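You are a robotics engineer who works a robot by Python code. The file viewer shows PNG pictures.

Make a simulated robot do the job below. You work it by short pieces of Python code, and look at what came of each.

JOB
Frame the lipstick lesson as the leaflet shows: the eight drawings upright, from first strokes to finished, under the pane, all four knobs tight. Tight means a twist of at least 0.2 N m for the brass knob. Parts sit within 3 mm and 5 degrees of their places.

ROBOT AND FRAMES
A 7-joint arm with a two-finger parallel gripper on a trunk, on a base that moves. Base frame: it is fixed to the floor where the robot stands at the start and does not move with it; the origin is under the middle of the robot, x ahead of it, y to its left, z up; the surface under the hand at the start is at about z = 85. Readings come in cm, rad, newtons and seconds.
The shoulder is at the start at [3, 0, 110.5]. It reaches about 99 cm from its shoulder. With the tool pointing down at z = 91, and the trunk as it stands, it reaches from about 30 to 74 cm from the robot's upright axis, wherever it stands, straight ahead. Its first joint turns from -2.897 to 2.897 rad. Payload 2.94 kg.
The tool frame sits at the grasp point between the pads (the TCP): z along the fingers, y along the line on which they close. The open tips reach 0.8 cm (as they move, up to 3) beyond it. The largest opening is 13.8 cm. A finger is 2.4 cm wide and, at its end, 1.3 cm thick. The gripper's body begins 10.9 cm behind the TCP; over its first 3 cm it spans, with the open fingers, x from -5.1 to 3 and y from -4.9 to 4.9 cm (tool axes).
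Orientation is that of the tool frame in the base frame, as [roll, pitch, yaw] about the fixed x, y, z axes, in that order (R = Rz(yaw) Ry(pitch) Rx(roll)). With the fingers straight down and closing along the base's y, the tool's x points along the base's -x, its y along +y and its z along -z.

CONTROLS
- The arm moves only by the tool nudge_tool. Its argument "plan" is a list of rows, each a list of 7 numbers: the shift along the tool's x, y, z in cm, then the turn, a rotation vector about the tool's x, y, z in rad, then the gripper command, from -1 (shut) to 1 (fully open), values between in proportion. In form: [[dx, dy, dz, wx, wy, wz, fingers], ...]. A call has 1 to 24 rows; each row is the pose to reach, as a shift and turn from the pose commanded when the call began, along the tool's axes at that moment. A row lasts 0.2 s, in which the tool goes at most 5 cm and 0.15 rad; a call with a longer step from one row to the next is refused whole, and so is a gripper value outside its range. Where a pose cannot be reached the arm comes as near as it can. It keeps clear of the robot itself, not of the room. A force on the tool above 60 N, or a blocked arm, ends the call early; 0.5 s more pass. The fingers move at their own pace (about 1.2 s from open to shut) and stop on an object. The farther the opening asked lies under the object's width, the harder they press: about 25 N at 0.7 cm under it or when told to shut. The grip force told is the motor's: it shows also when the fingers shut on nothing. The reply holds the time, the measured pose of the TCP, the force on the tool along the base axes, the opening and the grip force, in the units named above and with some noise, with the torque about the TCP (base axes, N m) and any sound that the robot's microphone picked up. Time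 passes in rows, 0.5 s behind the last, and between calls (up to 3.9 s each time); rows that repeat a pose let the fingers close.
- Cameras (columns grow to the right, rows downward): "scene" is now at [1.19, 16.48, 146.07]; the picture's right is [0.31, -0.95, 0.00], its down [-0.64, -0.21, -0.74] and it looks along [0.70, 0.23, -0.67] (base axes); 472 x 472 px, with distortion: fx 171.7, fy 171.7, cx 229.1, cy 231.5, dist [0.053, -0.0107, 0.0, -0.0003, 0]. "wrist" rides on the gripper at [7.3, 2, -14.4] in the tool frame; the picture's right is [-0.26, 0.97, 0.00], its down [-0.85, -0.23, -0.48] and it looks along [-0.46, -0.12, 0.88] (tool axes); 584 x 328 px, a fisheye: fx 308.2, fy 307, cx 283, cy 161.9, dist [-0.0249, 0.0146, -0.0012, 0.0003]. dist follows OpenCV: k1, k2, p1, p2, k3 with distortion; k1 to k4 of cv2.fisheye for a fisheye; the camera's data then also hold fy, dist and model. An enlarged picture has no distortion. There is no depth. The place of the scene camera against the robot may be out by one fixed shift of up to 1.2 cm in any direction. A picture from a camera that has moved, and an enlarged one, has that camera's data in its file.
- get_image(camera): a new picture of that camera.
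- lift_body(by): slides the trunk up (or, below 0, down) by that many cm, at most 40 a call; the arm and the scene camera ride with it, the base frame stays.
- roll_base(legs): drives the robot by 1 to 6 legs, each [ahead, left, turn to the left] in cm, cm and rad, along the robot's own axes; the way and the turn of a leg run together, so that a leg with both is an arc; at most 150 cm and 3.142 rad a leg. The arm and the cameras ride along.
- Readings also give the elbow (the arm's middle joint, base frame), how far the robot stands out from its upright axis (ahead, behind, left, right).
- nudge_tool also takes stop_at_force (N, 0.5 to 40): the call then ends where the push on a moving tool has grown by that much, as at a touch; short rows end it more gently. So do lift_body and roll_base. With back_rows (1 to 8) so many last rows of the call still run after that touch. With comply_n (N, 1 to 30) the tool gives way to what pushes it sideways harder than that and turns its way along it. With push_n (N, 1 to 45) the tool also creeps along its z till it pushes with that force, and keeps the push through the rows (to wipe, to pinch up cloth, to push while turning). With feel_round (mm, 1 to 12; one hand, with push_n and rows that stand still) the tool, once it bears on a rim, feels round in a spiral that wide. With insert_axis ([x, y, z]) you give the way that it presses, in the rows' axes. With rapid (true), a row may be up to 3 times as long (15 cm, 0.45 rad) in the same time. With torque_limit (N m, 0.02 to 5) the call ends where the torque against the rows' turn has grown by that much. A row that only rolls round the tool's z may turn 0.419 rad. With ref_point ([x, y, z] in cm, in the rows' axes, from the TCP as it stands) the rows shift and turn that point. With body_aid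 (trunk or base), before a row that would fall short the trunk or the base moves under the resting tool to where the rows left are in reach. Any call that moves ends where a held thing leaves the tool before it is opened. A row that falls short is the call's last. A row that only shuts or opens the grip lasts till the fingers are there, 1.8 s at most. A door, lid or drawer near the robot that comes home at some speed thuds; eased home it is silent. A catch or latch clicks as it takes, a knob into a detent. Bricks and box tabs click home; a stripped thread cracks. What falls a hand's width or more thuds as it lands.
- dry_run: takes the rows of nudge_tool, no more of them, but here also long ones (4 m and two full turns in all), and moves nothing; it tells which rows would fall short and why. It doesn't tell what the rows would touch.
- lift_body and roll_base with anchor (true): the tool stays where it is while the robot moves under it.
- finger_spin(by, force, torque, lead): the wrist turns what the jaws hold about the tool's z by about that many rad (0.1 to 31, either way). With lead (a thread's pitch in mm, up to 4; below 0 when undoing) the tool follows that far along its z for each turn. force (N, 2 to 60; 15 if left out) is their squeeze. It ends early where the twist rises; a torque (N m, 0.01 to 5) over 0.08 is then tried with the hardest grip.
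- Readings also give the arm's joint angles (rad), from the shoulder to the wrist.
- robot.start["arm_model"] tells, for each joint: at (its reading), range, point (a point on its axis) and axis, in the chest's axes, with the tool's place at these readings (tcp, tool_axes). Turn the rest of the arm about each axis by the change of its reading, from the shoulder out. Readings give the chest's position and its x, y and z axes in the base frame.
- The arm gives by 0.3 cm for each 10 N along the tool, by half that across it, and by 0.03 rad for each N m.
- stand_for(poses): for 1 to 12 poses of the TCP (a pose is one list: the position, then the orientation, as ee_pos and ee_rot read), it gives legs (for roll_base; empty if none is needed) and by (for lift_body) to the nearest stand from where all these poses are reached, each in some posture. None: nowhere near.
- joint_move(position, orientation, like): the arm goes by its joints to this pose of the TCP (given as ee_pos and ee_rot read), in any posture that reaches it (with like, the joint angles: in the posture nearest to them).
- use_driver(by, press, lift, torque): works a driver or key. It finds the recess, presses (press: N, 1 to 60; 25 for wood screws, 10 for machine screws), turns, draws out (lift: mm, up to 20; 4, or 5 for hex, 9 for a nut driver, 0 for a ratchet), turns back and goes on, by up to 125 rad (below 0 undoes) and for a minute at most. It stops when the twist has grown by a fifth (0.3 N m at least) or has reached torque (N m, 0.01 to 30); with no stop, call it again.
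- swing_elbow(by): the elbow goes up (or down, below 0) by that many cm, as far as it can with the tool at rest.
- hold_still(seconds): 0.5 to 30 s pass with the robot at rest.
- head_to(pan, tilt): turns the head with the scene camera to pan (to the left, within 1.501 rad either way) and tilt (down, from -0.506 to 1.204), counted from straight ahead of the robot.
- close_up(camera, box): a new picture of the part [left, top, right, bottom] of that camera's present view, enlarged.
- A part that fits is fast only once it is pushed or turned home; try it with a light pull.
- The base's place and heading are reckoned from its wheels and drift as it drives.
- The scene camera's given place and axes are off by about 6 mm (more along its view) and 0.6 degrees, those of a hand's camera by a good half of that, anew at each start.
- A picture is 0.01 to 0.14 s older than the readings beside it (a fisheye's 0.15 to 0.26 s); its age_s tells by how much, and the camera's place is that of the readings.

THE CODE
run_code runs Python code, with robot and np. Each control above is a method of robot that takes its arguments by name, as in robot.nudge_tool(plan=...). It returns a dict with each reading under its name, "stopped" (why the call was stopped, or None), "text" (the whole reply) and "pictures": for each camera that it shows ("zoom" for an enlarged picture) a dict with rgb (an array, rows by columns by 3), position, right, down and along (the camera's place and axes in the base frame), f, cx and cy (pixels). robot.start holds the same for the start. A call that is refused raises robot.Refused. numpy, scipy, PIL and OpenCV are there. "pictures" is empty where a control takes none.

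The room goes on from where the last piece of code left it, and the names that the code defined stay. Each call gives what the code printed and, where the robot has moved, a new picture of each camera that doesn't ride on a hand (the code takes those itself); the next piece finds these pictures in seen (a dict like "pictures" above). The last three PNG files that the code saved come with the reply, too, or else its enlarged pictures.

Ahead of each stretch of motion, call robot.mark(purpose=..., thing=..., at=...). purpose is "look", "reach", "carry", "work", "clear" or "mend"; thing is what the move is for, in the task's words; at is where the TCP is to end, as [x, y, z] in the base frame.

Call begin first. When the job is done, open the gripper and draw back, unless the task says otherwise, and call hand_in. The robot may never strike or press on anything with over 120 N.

Request:
begin()

```text
The code runs in /workdir/runs/start0.
time_s: 0.0
ee_pos: [37.7, 21.14, 116.7]
ee_rot: [3.141, 0.0, 3.14]
ft_force: [0.7, -0.6, -0.1]
ft_torque: [-0.03, 0.01, -0.01]
opening: 13.8
gripper_force: 0.1
joint angles: [-0.487, 0.059, 0.065, 1.67, -0.003, 1.412, 0.552]
elbow: [7.55, 2.7, 146.18]
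trunk travel left (down, up): [-32.5, 12.9]
robot x, y, heading: [0.33, -0.29, -0.0]
stands out: [42.8, 28.3, 30.5, 28.3]
chest position: [0.03, -0.02, 110.33]
chest axes: [[1.0, 0.0, 0.0], [0.0, 1.0, 0.0], [0.0, 0.0, 1.0]]
head pan, tilt: [0.314, 0.738]
at 0 s; pictures: scene
```

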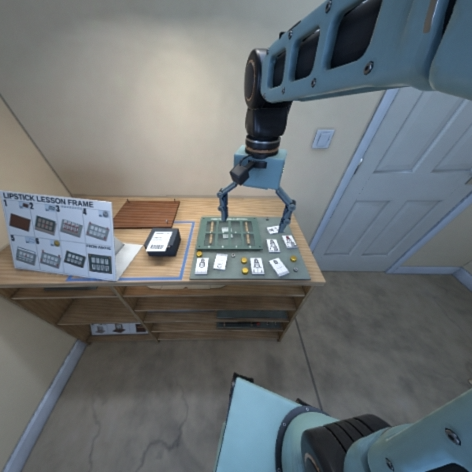

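```python
print(robot.start.keys())
print(robot.start['arm_model'])
from PIL import Image
def save(p,name,scale=1):
    im=Image.fromarray(p['rgb'])
    if scale!=1: im=im.resize((int(im.width*scale),int(im.height*scale)),Image.LANCZOS)
    im.save(name)
r=robot.close_up(camera='scene',box=[0,180,130,290]); z1=r['pictures']['zoom']; print(z1['rgb'].shape,{k:v for k,v in z1.items() if k!='rgb'})
r=robot.close_up(camera='scene',box=[185,195,315,295]); z2=r['pictures']['zoom']
r=robot.close_up(camera='scene',box=[100,180,200,280]); z3=r['pictures']['zoom']
```

```text
dict_keys(['stopped', 'text', 'time_s', 'ee_pos', 'ee_rot', 'ft_force', 'ft_torque', 'opening', 'gripper_force', 'joint angles', 'elbow', 'trunk travel left (down, up)', 'robot x, y, heading', 'stands out', 'chest position', 'chest axes', 'head pan, tilt', 'pictures', 'arm_model'])
{'at': [-0.48607, 0.05969, 0.06458, 1.67063, -0.00384, 1.41127, 0.55135], 'range': [[-2.86234, 2.86234], [-1.46608, 2.05949], [-2.56563, 2.56563], [0.03491, 2.56563], [-2.86234, 2.86234], [-2.00713, 2.00713], [-3.00197, 3.00197]], 'point': [[3.0, 0.0, -14.0], [3.0, 0.0, 0.0], [3.57, 0.3, 10.78], [7.81, 2.79, 35.73], [17.7, 8.86, 37.33], [37.71, 21.16, 33.55], [37.71, 21.16, 26.55]], 'axis': [[0.0, 0.0, -1.0], [-0.4672, 0.8841, 0.0], [0.0527, 0.0278, 0.9982], [-0.5233, 0.8522, 0.0039], [0.841, 0.5172, -0.1587], [-0.5238, 0.8518, 0.0], [0.0001, 0.0001, -1.0]], 'slides': [False, False, False, False, False, False, False], 'tcp': [37.71, 21.17, 6.35], 'tool_axes': [[-1.0, 0.0, -0.0001], [0.0, 1.0, 0.0001], [0.0001, 0.0001, -1.0]]}
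(472, 472, 3) {'position': array([  1.19,  16.48, 146.07]), 'right': array([ 0.3084, -0.9513,  0.    ]), 'down': array([-0.6405, -0.2077, -0.7393]), 'along': array([ 0.7033,  0.228 , -0.6734]), 'f': 678.5, 'cx': 855.4, 'cy': 222.4, 'age_s': 0.106}
at 0 s; pictures: 002_zoom.png, 003_zoom.png, 004_zoom.png
```

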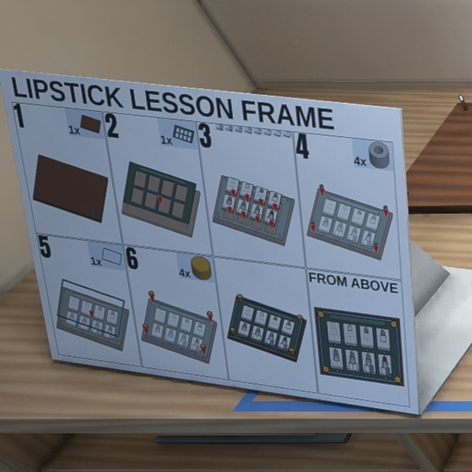

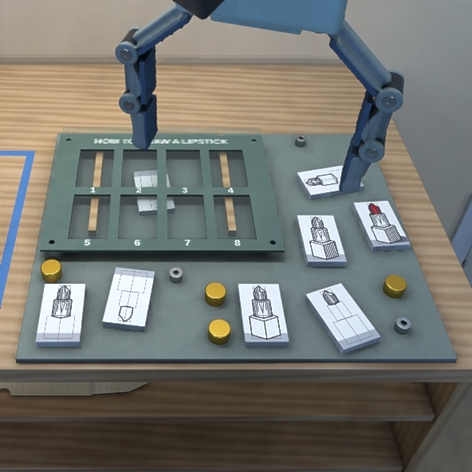

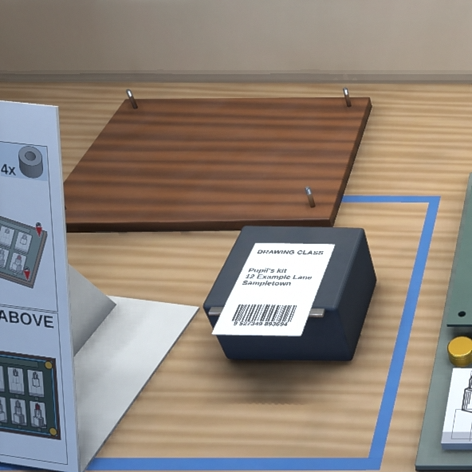

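```python
def cu(cam,box,name=None,scale=2):
    r=robot.close_up(camera=cam,box=box); z=r['pictures']['zoom']
    if name: save(z,name,scale)
    return z
a=cu('scene',[0,195,65,260],'a.png')
b=cu('scene',[55,195,120,260],'b.png')
c=cu('scene',[55,230,120,295],'c.png')
```

```text
at 0 s; pictures: a.png, b.png, c.png
```

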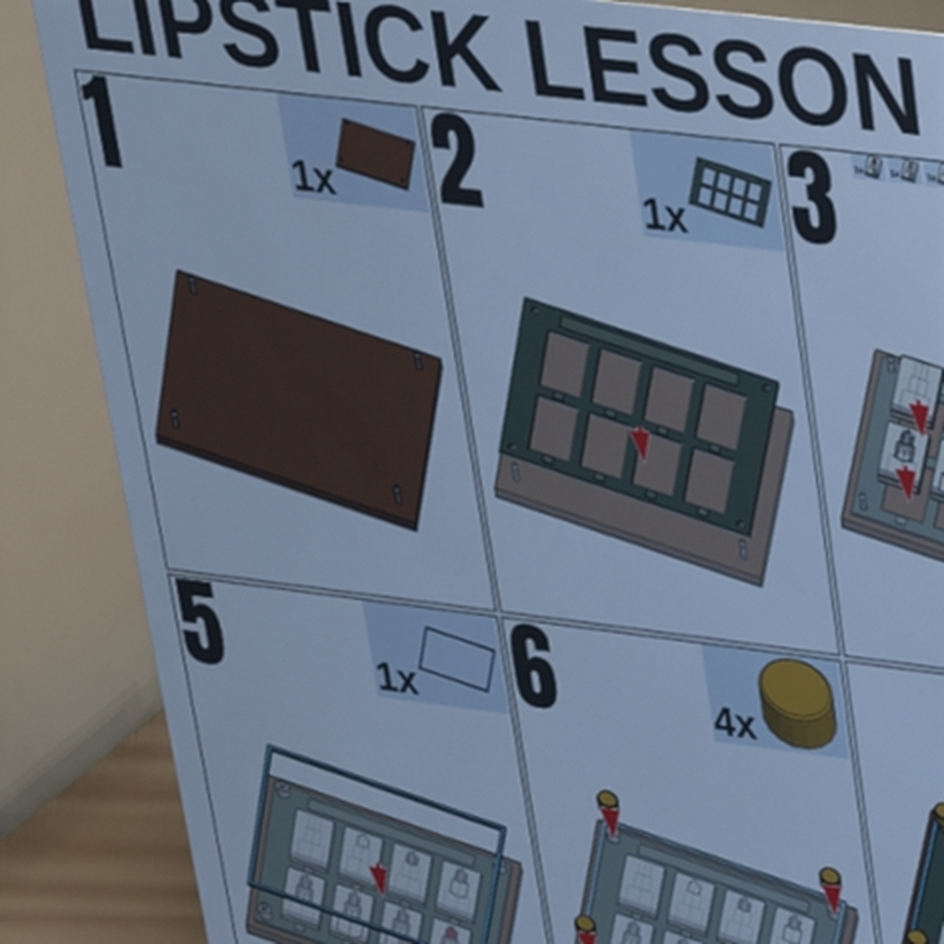

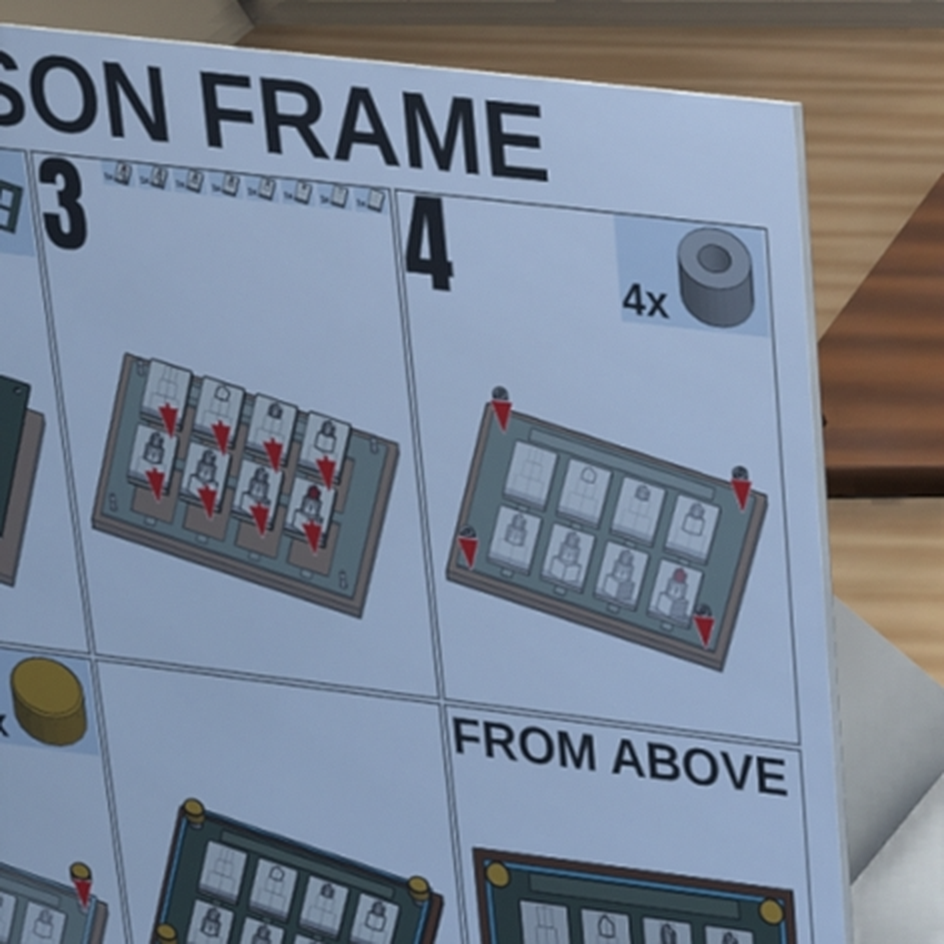

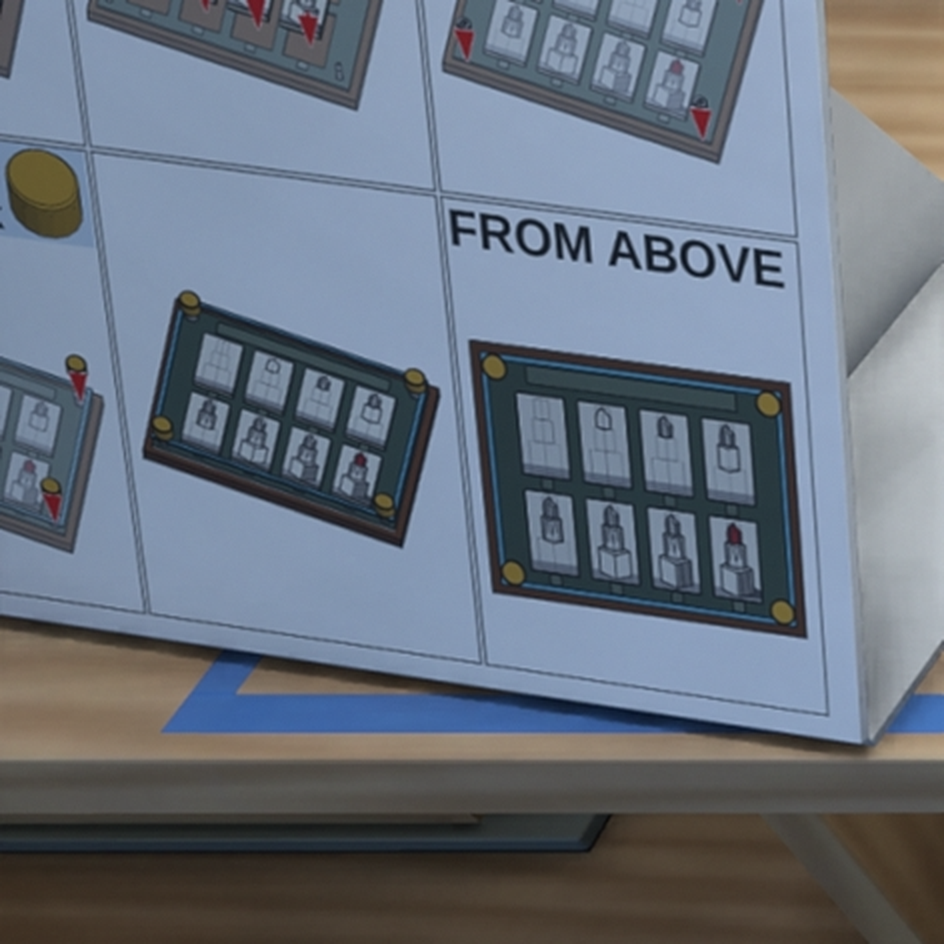

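```python
a=cu('scene',[190,205,265,280],'a.png')
b=cu('scene',[240,210,315,285],'b.png')
r=robot.get_image(camera='wrist'); w0=r['pictures']['wrist']; print({k:v for k,v in w0.items() if k!='rgb'}); save(w0,'c.png',2)
print(r['text'])
print({k:v for k,v in robot.start['pictures']['scene'].items() if k!='rgb'})
```

```text
{'position': array([ 30.38,  23.  , 131.16]), 'right': array([2.610e-01, 9.654e-01, 3.000e-04]), 'down': array([ 0.8493, -0.2297,  0.4754]), 'along': array([ 0.459 , -0.1238, -0.8798]), 'f': 308.2, 'cx': 283.0, 'cy': 161.9, 'fy': 307.0, 'dist': array([-0.0249,  0.0146, -0.0012,  0.0003]), 'model': 'fisheye', 'age_s': 0.215}
taken
{'position': array([  1.19,  16.48, 146.07]), 'right': array([ 0.3084, -0.9513,  0.    ]), 'down': array([-0.6405, -0.2077, -0.7393]), 'along': array([ 0.7033,  0.228 , -0.6734]), 'f': 171.7, 'cx': 229.1, 'cy': 231.5, 'fy': 171.7, 'dist': array([ 0.053 , -0.0107,  0.    , -0.0003,  0.    ]), 'model': 'radial', 'age_s': 0.106}
at 0 s; pictures: a.png, b.png, c.png
```

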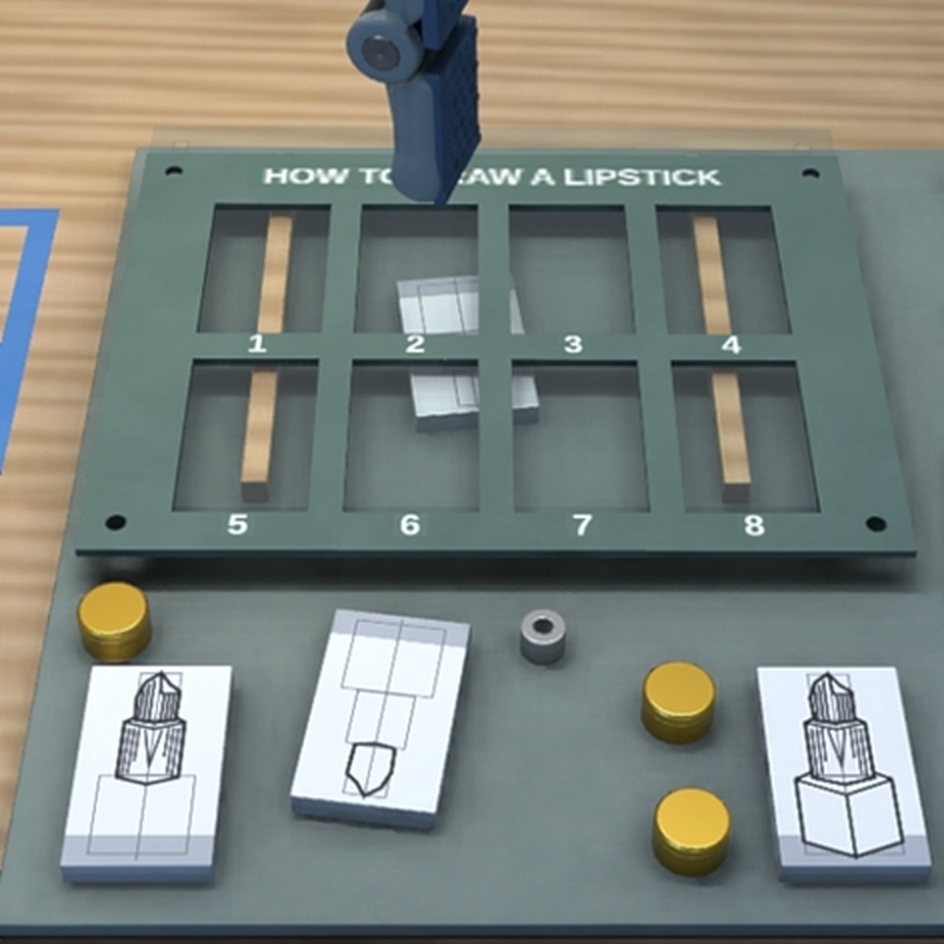

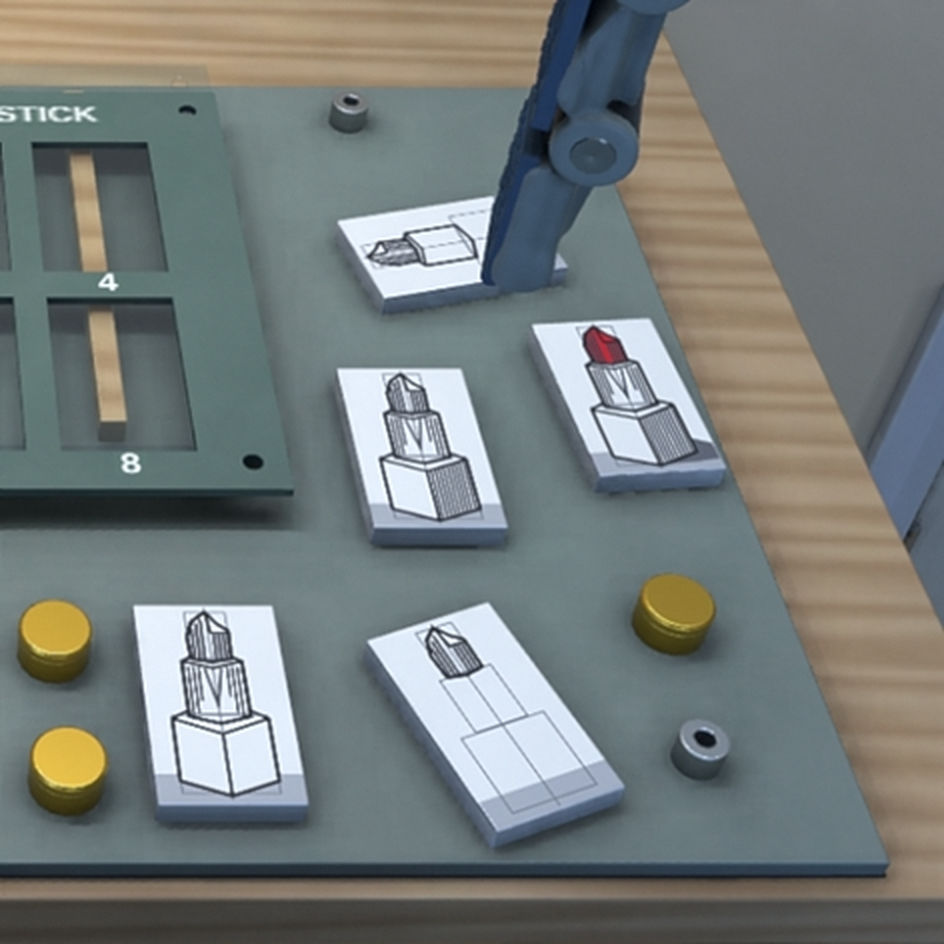

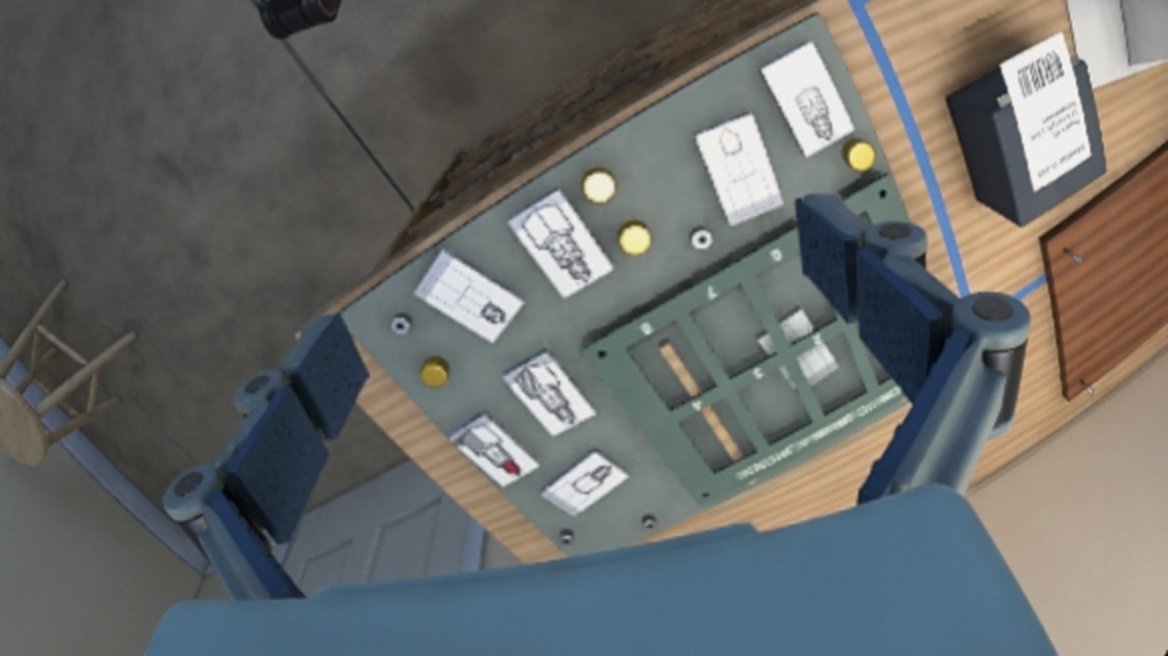

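```python
a=cu('scene',[192,210,227,245],'a.png')
b=cu('scene',[235,210,270,245],'b.png')
c=cu('scene',[192,228,227,263],'c.png')
```

```text
at 0 s; pictures: a.png, b.png, c.png
```

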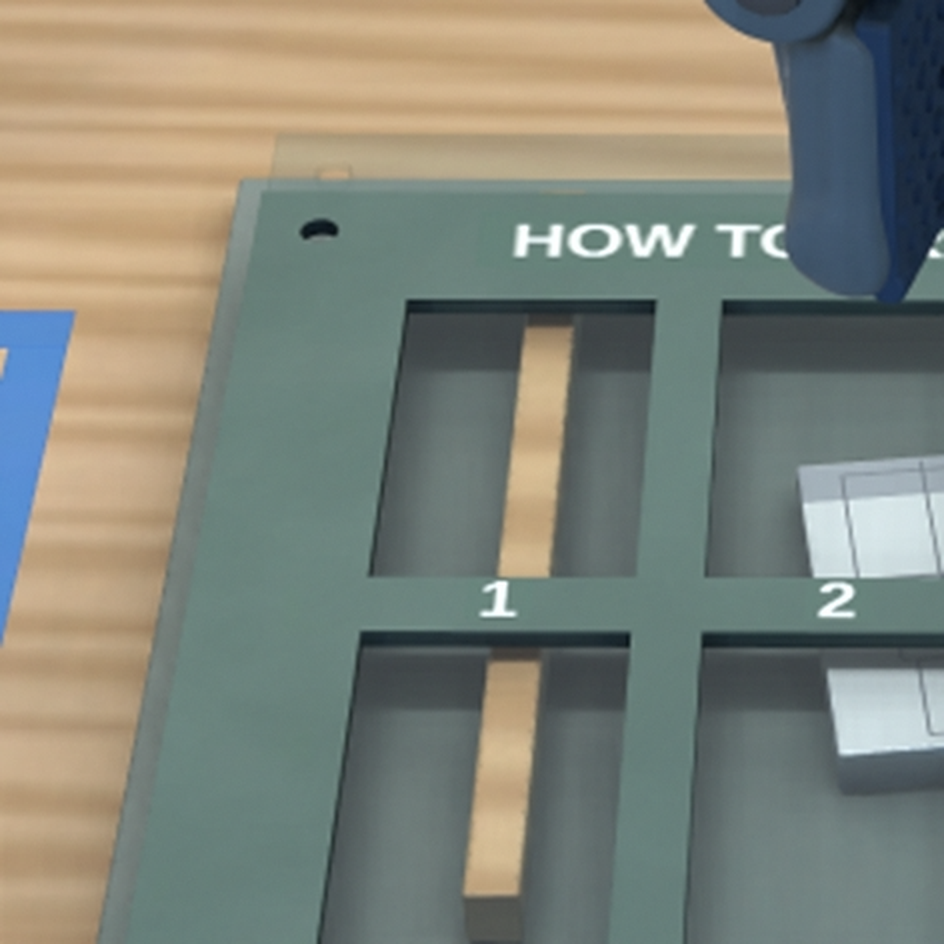

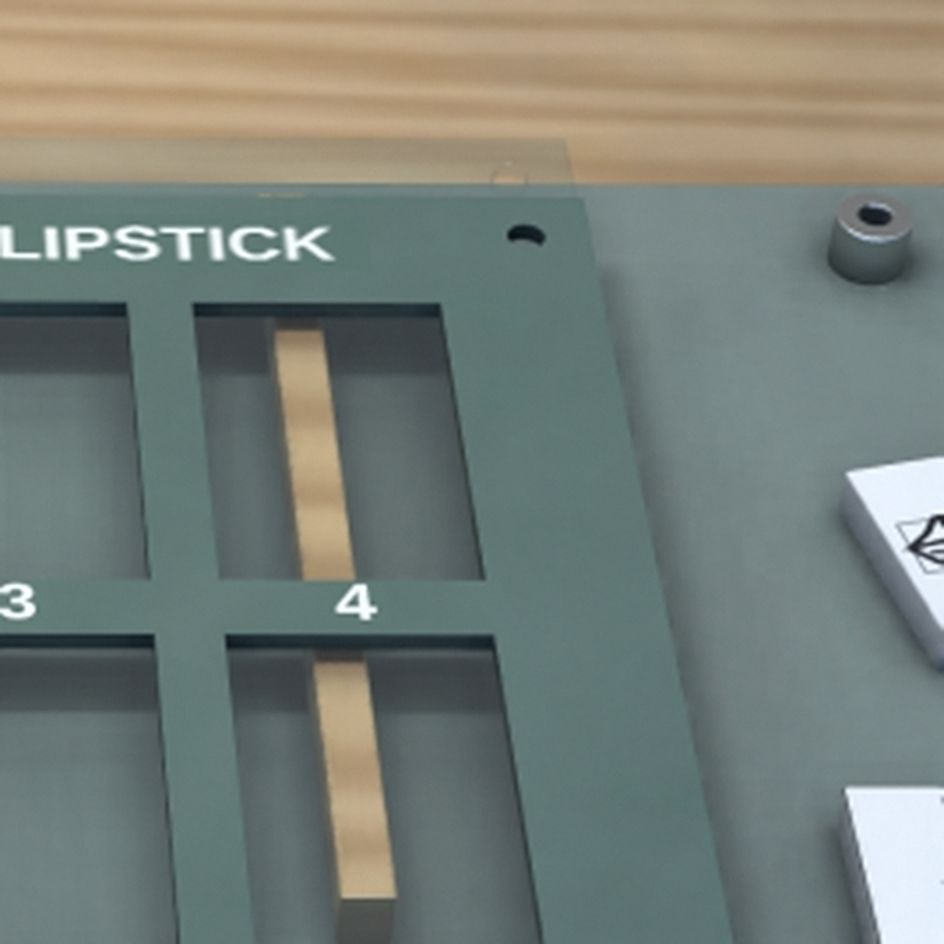

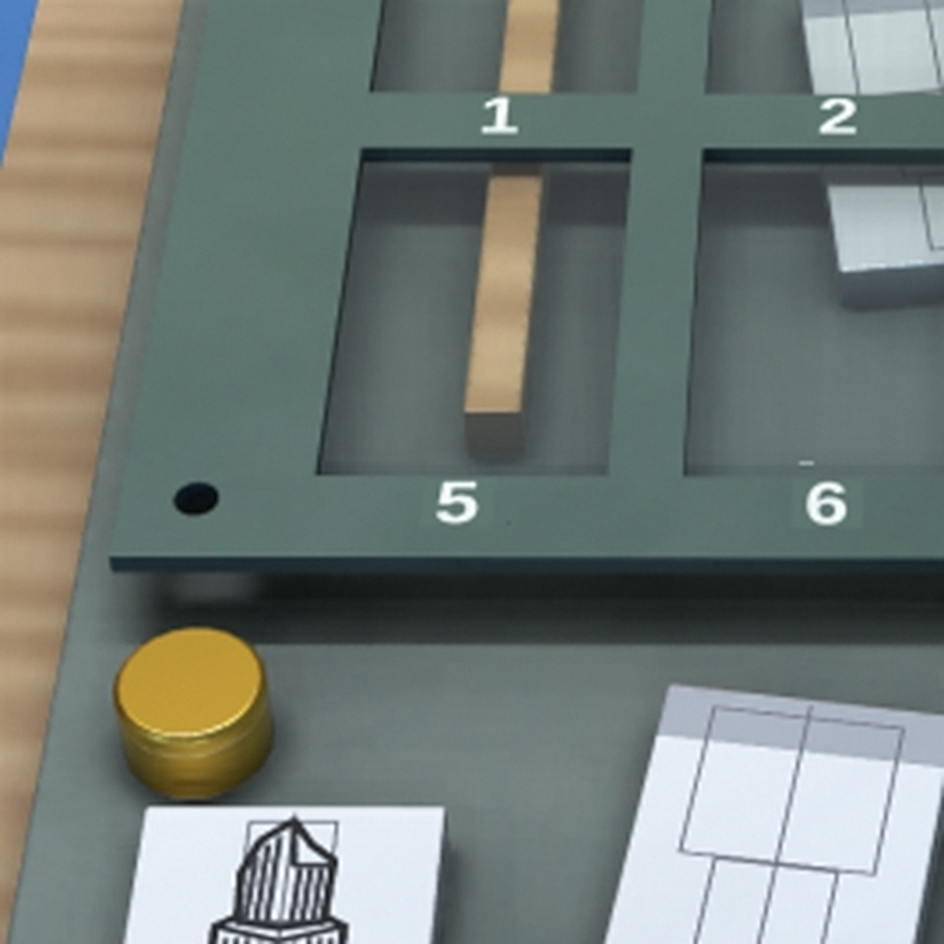

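```python
a=cu('wrist',[280,130,420,270],'a.png')
b=cu('wrist',[370,50,510,190],'b.png')
c=cu('wrist',[470,60,584,210],'c.png')
print({k:v for k,v in a.items() if k!='rgb'}, a['rgb'].shape)
```

```text
{'position': array([ 30.38,  23.  , 131.16]), 'right': array([2.610e-01, 9.654e-01, 3.000e-04]), 'down': array([ 0.8493, -0.2297,  0.4754]), 'along': array([ 0.459 , -0.1238, -0.8798]), 'f': 1136.7, 'cx': 11.5, 'cy': 129.3, 'age_s': 0.215} (584, 584, 3)
at 0 s; pictures: a.png, b.png, c.png
```

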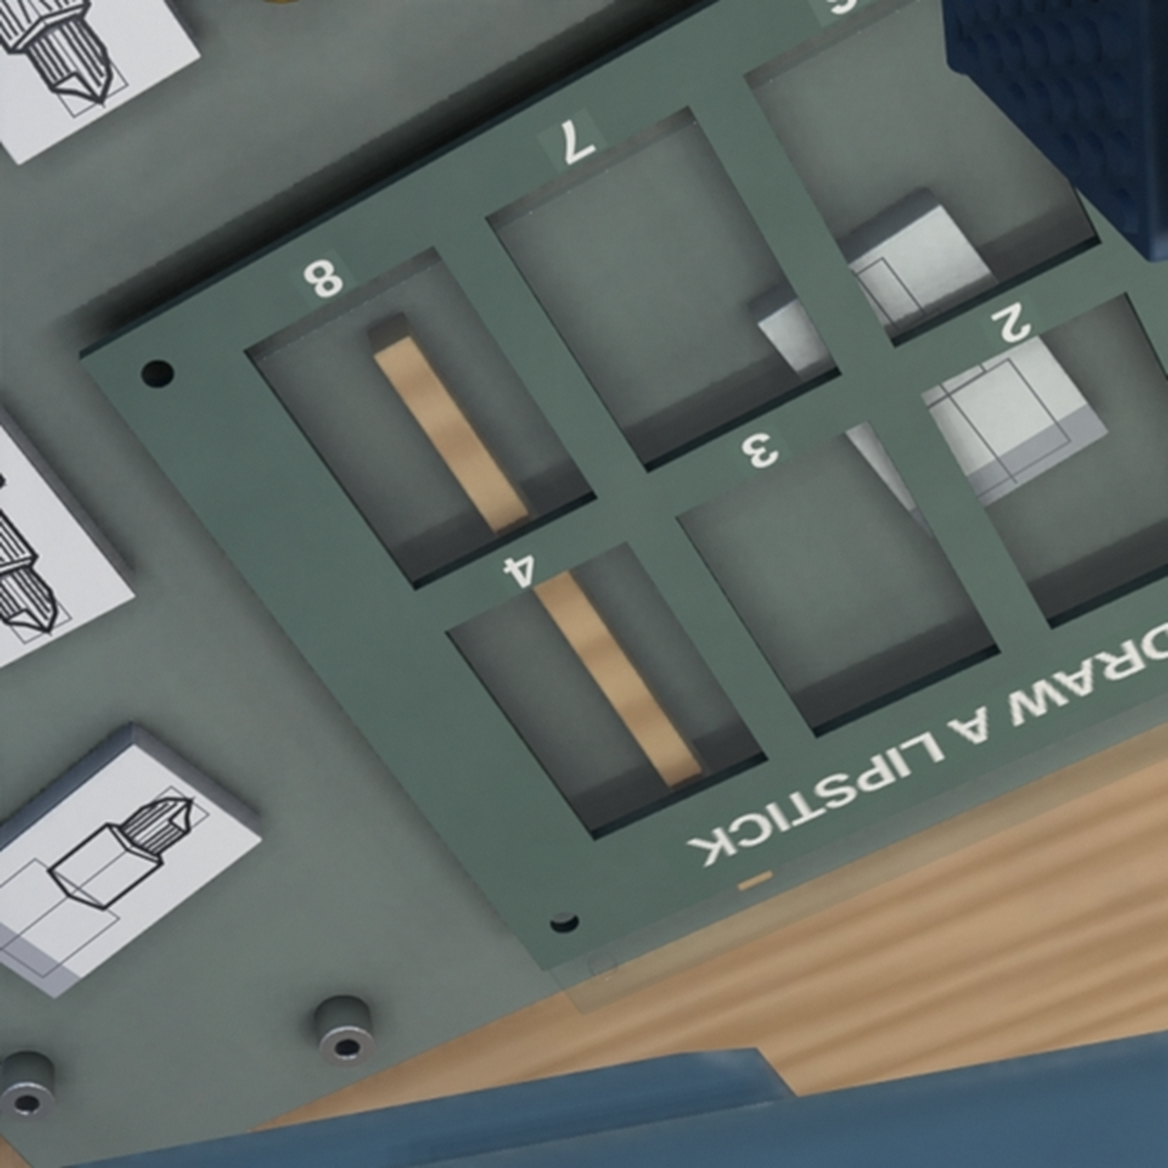

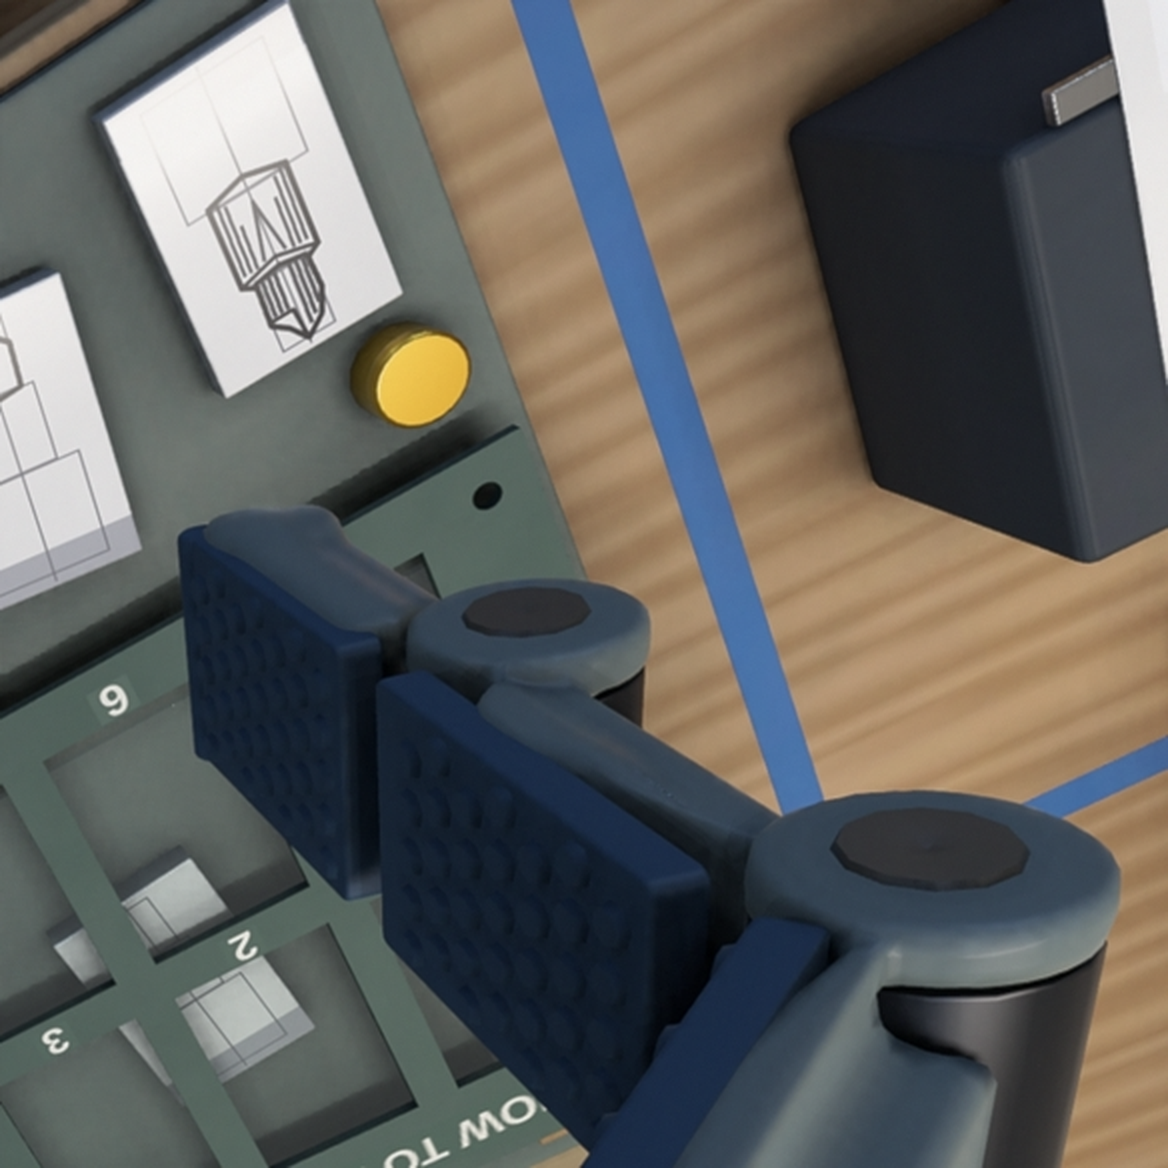

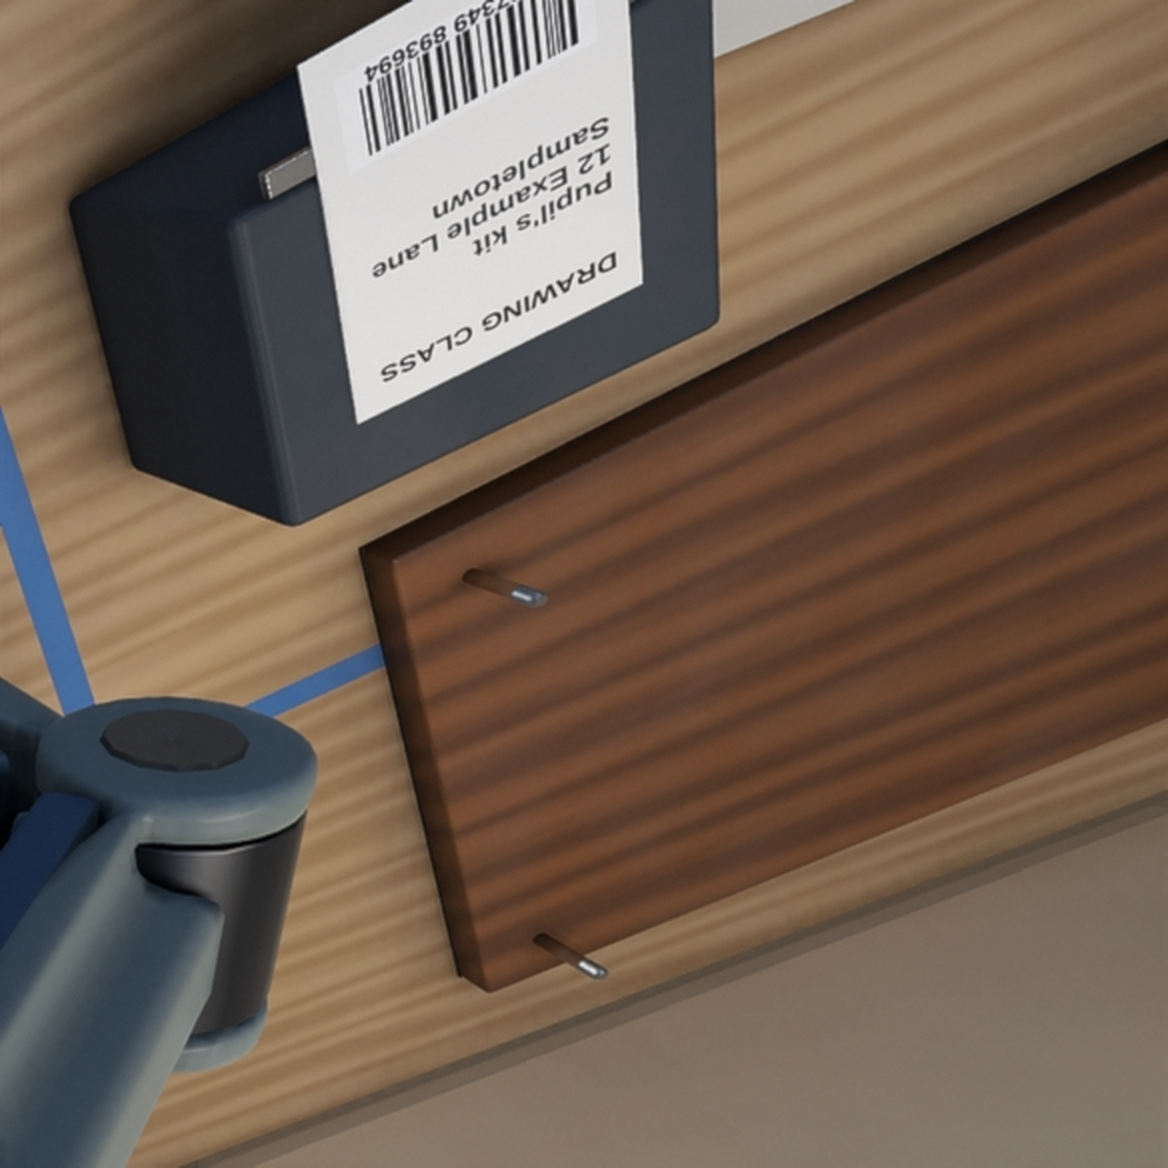

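```python
import cv2
from scipy.spatial.transform import Rotation as Rot
from scipy.optimize import least_squares
np.set_printoptions(precision=3,suppress=True,linewidth=150)
def camR(p): 
    M=np.array([p['right'],p['down'],p['along']],float).T
    U,S,Vt=np.linalg.svd(M); return U@Vt
def ray(p,u,v,s=1):
    u=(u+0.5)/s-0.5; v=(v+0.5)/s-0.5
    fx=p['f']; fy=p.get('fy',fx)
    if p.get('model')=='fisheye':
        K=np.array([[fx,0,p['cx']],[0,fy,p['cy']],[0,0,1]])
        x,y=cv2.fisheye.undistortPoints(np.array([[[u,v]]],float),K,np.array(p['dist'],float))[0,0]
    elif p.get('model')=='radial':
        K=np.array([[fx,0,p['cx']],[0,fy,p['cy']],[0,0,1]])
        x,y=cv2.undistortPoints(np.array([[[u,v]]],float),K,np.array(p['dist'],float))[0,0]
    else: x,y=(u-p['cx'])/fx,(v-p['cy'])/fy
    d=camR(p)@np.array([x,y,1.]); return np.array(p['position'],float),d/np.linalg.norm(d)
def onz(p,u,v,z,s=1):
    o,d=ray(p,u,v,s); return o+d*(z-o[2])/d[2]
def tri(rays):
    A=np.zeros((3,3));b=np.zeros(3)
    for o,d in rays:
        M=np.eye(3)-np.outer(d,d);A+=M;b+=M@o
    X=np.linalg.solve(A,b)
    return X,[float(np.linalg.norm(np.cross(X-o,d)).round(3)) for o,d in rays]
def proj(p,X,s=1):
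    X=np.atleast_2d(np.array(X,float)); c=(X-np.array(p['position']))@camR(p)
    fx=p['f']; fy=p.get('fy',fx)
    x=c[:,0]/c[:,2];y=c[:,1]/c[:,2]
    if p.get('model')=='fisheye':
        rr=np.hypot(c[:,0],c[:,1])+1e-12; th=np.arctan2(rr,c[:,2]);k=p['dist']
        td=th*(1+k[0]*th**2+k[1]*th**4+k[2]*th**6+k[3]*th**8); x=c[:,0]/rr*td;y=c[:,1]/rr*td
    elif p.get('model')=='radial':
        k1,k2,p1,p2,k3=p['dist'];r2=x*x+y*y;g=1+k1*r2+k2*r2**2+k3*r2**3
        x,y=x*g+2*p1*x*y+p2*(r2+2*x*x),y*g+p1*(r2+2*y*y)+2*p2*x*y
    uv=np.stack([fx*x+p['cx'],fy*y+p['cy']],1)
    return (uv+0.5)*s-0.5
def ortho(p,xr,yr,z,ppc=30,grid=True,name=None):
    # picture up = +x, picture right = -y
    xs=np.arange(xr[1],xr[0],-1/ppc); ys=np.arange(yr[1],yr[0],-1/ppc)
    Y,X=np.meshgrid(ys,xs); P=np.stack([X.ravel(),Y.ravel(),np.full(X.size,z)],1)
    uv=proj(p,P).astype(np.float32)
    im=cv2.remap(p['rgb'],uv[:,0].reshape(X.shape),uv[:,1].reshape(X.shape),cv2.INTER_CUBIC)
    if grid:
        im=im.copy(); st=1 if ppc>=40 else (2 if ppc>=20 else 5)
        for x in range(int(np.ceil(xr[0])),int(xr[1])+1):
            if x%st==0:
                v=int(round((xr[1]-x)*ppc)); cv2.line(im,(0,v),(10,v),(255,0,0),1); cv2.putText(im,str(x),(12,v+4),0,0.4,(255,0,0),1)
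        for y in range(int(np.ceil(yr[0])),int(yr[1])+1):
            if y%st==0:
                u=int(round((yr[1]-y)*ppc)); cv2.line(im,(u,0),(u,10),(255,0,0),1); cv2.putText(im,str(y),(u-8,22),0,0.4,(255,0,0),1)
    if name: Image.fromarray(im).save(name)
    return im
sA=cu('scene',[190,205,265,280]); sB=cu('scene',[240,210,315,285]); wA=a; wB=b; wC=c
print('mat hole FR',tri([ray(sA,876,523,2),ray(wA,157,373,2)]))
print('mat hole BR',tri([ray(sA,811,173,2),ray(wA,564,921,2)]))
print('mat hole FL',tri([ray(sA,116,522,2),ray(wB,487,495,2)]))
print('mat corner FR',tri([ray(sA,916,551,2),ray(wA,80,357,2)]))
print('spacer',tri([ray(sB,351,100,2),ray(wA,347,1047,2)]))
print('knob',tri([ray(sA,113,614,2),ray(wB,420,377,2)]))
print('card5 TR',tri([ray(sA,232,666,2),ray(wB,225,396,2)]))
print('card5 TL',tri([ray(sA,92,666,2),ray(wB,402,293,2)]))
print('strip end',tri([ray(sA,736,483,2),ray(wA,392,346,2)]))
print('stud FR',tri([ray(z3,308,188),ray(wC,541,599,2)]))
print('stud BR',tri([ray(z3,346,89),ray(wC,601,973,2)]))
print('stud FR base',tri([ray(z3,312,205),ray(wC,469,577,2)]))
print('stud BR base',tri([ray(z3,349,106),ray(wC,540,939,2)]))
print('board FR',tri([ray(z3,331,221),ray(wC,394,561,2)]))
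print('board BR',tri([ray(z3,371,97),ray(wC,490,991,2)]))
print('box top',tri([ray(z3,365,228),ray(wC,293,520,2)]))
```

```text
mat hole FR (array([55.596, 19.411, 89.123]), [0.301, 0.301])
mat hole BR (array([69.802, 25.188, 92.958]), [0.225, 0.225])
mat hole FL (array([48.716, 45.758, 86.798]), [0.787, 0.787])
mat corner FR (array([54.914, 17.855, 88.893]), [0.278, 0.278])
spacer (array([74.282, 19.342, 91.435]), [0.016, 0.016])
knob (array([45.372, 44.446, 85.882]), [0.742, 0.742])
card5 TR (array([44.364, 39.339, 86.208]), [0.722, 0.722])
card5 TL (array([43.15 , 44.19 , 85.633]), [0.788, 0.788])
strip end (array([56.671, 24.583, 88.418]), [0.431, 0.431])
stud FR (array([60.829, 71.218, 86.643]), [0.877, 0.877])
stud BR (array([81.905, 79.259, 85.843]), [0.922, 0.922])
stud FR base (array([61.053, 71.484, 83.741]), [1.015, 1.015])
stud BR base (array([82.458, 79.821, 82.66 ]), [0.949, 0.949])
board FR (array([59.251, 67.921, 83.957]), [0.754, 0.754])
board BR (array([83.925, 76.95 , 83.823]), [0.931, 0.931])
box top (array([52.484, 57.808, 91.23 ]), [0.842, 0.842])
at 0 s; pictures: 017_zoom.png, 018_zoom.png
```

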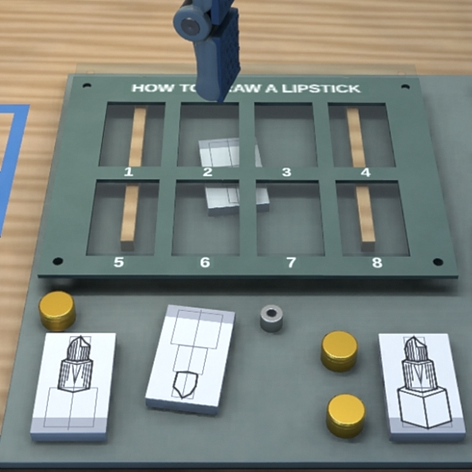

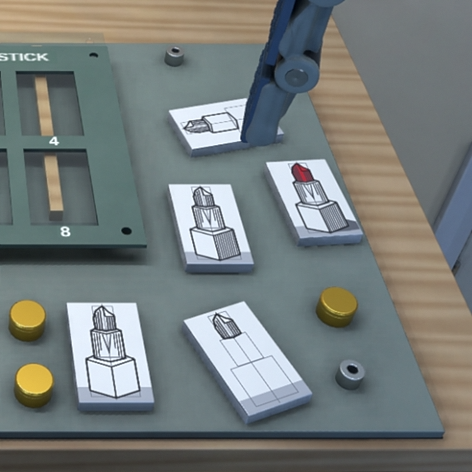

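```python
sAll=cu('scene',[60,150,330,330])
sL=cu('scene',[90,170,210,290]); sR=cu('scene',[185,185,325,300])
i1=ortho(sAll,[20,100],[-10,115],85.5,8,name='a.png')
i2=ortho(sR,[35,90],[-5,60],86,16,name='b.png')
i3=ortho(w0,[35,90],[-5,60],86,16,name='c.png')
```

```text
at 0 s; pictures: a.png, b.png, c.png
```

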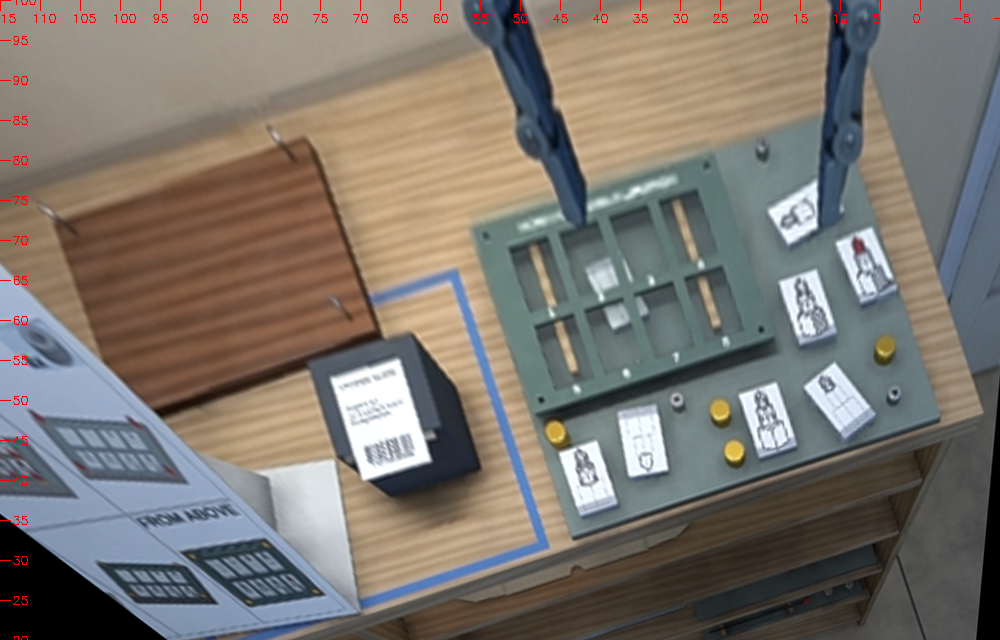

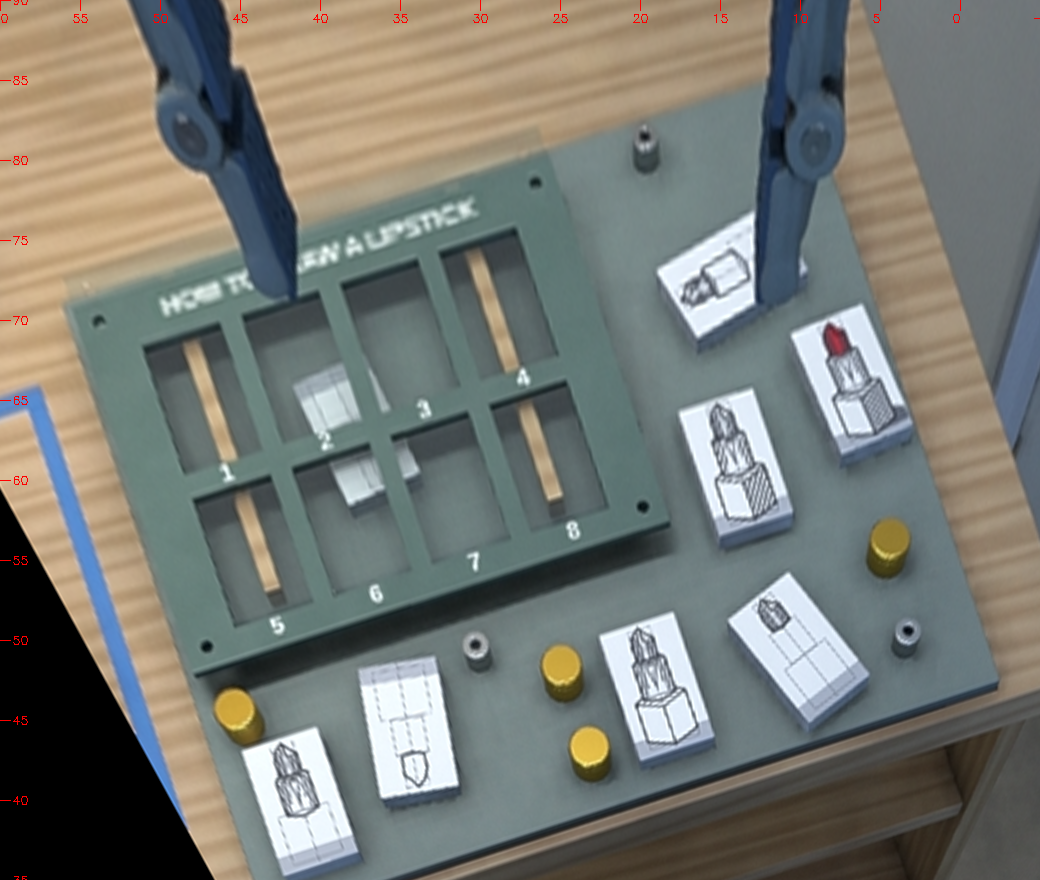

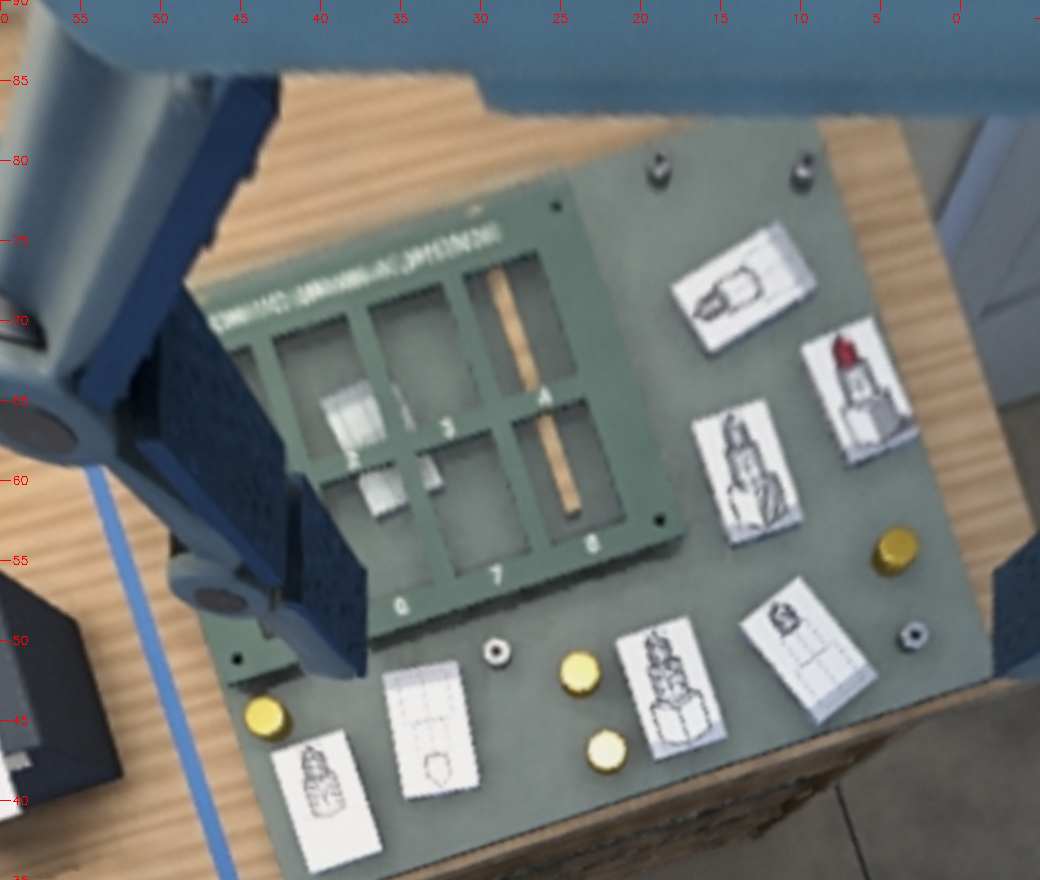

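```python
TH=0.314
def Rz(a): return np.array([[np.cos(a),-np.sin(a),0],[np.sin(a),np.cos(a),0],[0,0,1]])
def toT(p):
    q=dict(p); M=Rz(-TH)
    for k in ('position','right','down','along'): q[k]=M@np.array(p[k],float)
    return q
def B(t): return Rz(TH)@np.array(t,float)
def T(b): return Rz(-TH)@np.array(b,float)
s0=robot.get_image(camera='scene')['pictures']['scene']
sAll=cu('scene',[0,130,330,360])
i1=ortho(toT(sAll),[30,120],[-40,125],85,7,name='a.png')
save(s0,'b.png',2)
for t in [(100,49,89),(100,78,89),(79,49,89),(79,78,89)]:
    for yaw in [np.pi+TH]:
        try:
            r=robot.stand_for(poses=[list(B(t))+[np.pi,0,yaw-2*np.pi]]); print(t,r['text'])
        except Exception as e: print(e)
```

```text
(100, 49, 89) legs: None
by: None
(100, 78, 89) legs: None
by: None
(79, 49, 89) legs: [[0.0, 52.5, 0.0]]
by: 0.0
(79, 78, 89) legs: [[-7.5, 75.0, 0.0]]
by: 0.0
at 0 s; pictures: scene, a.png, b.png
```

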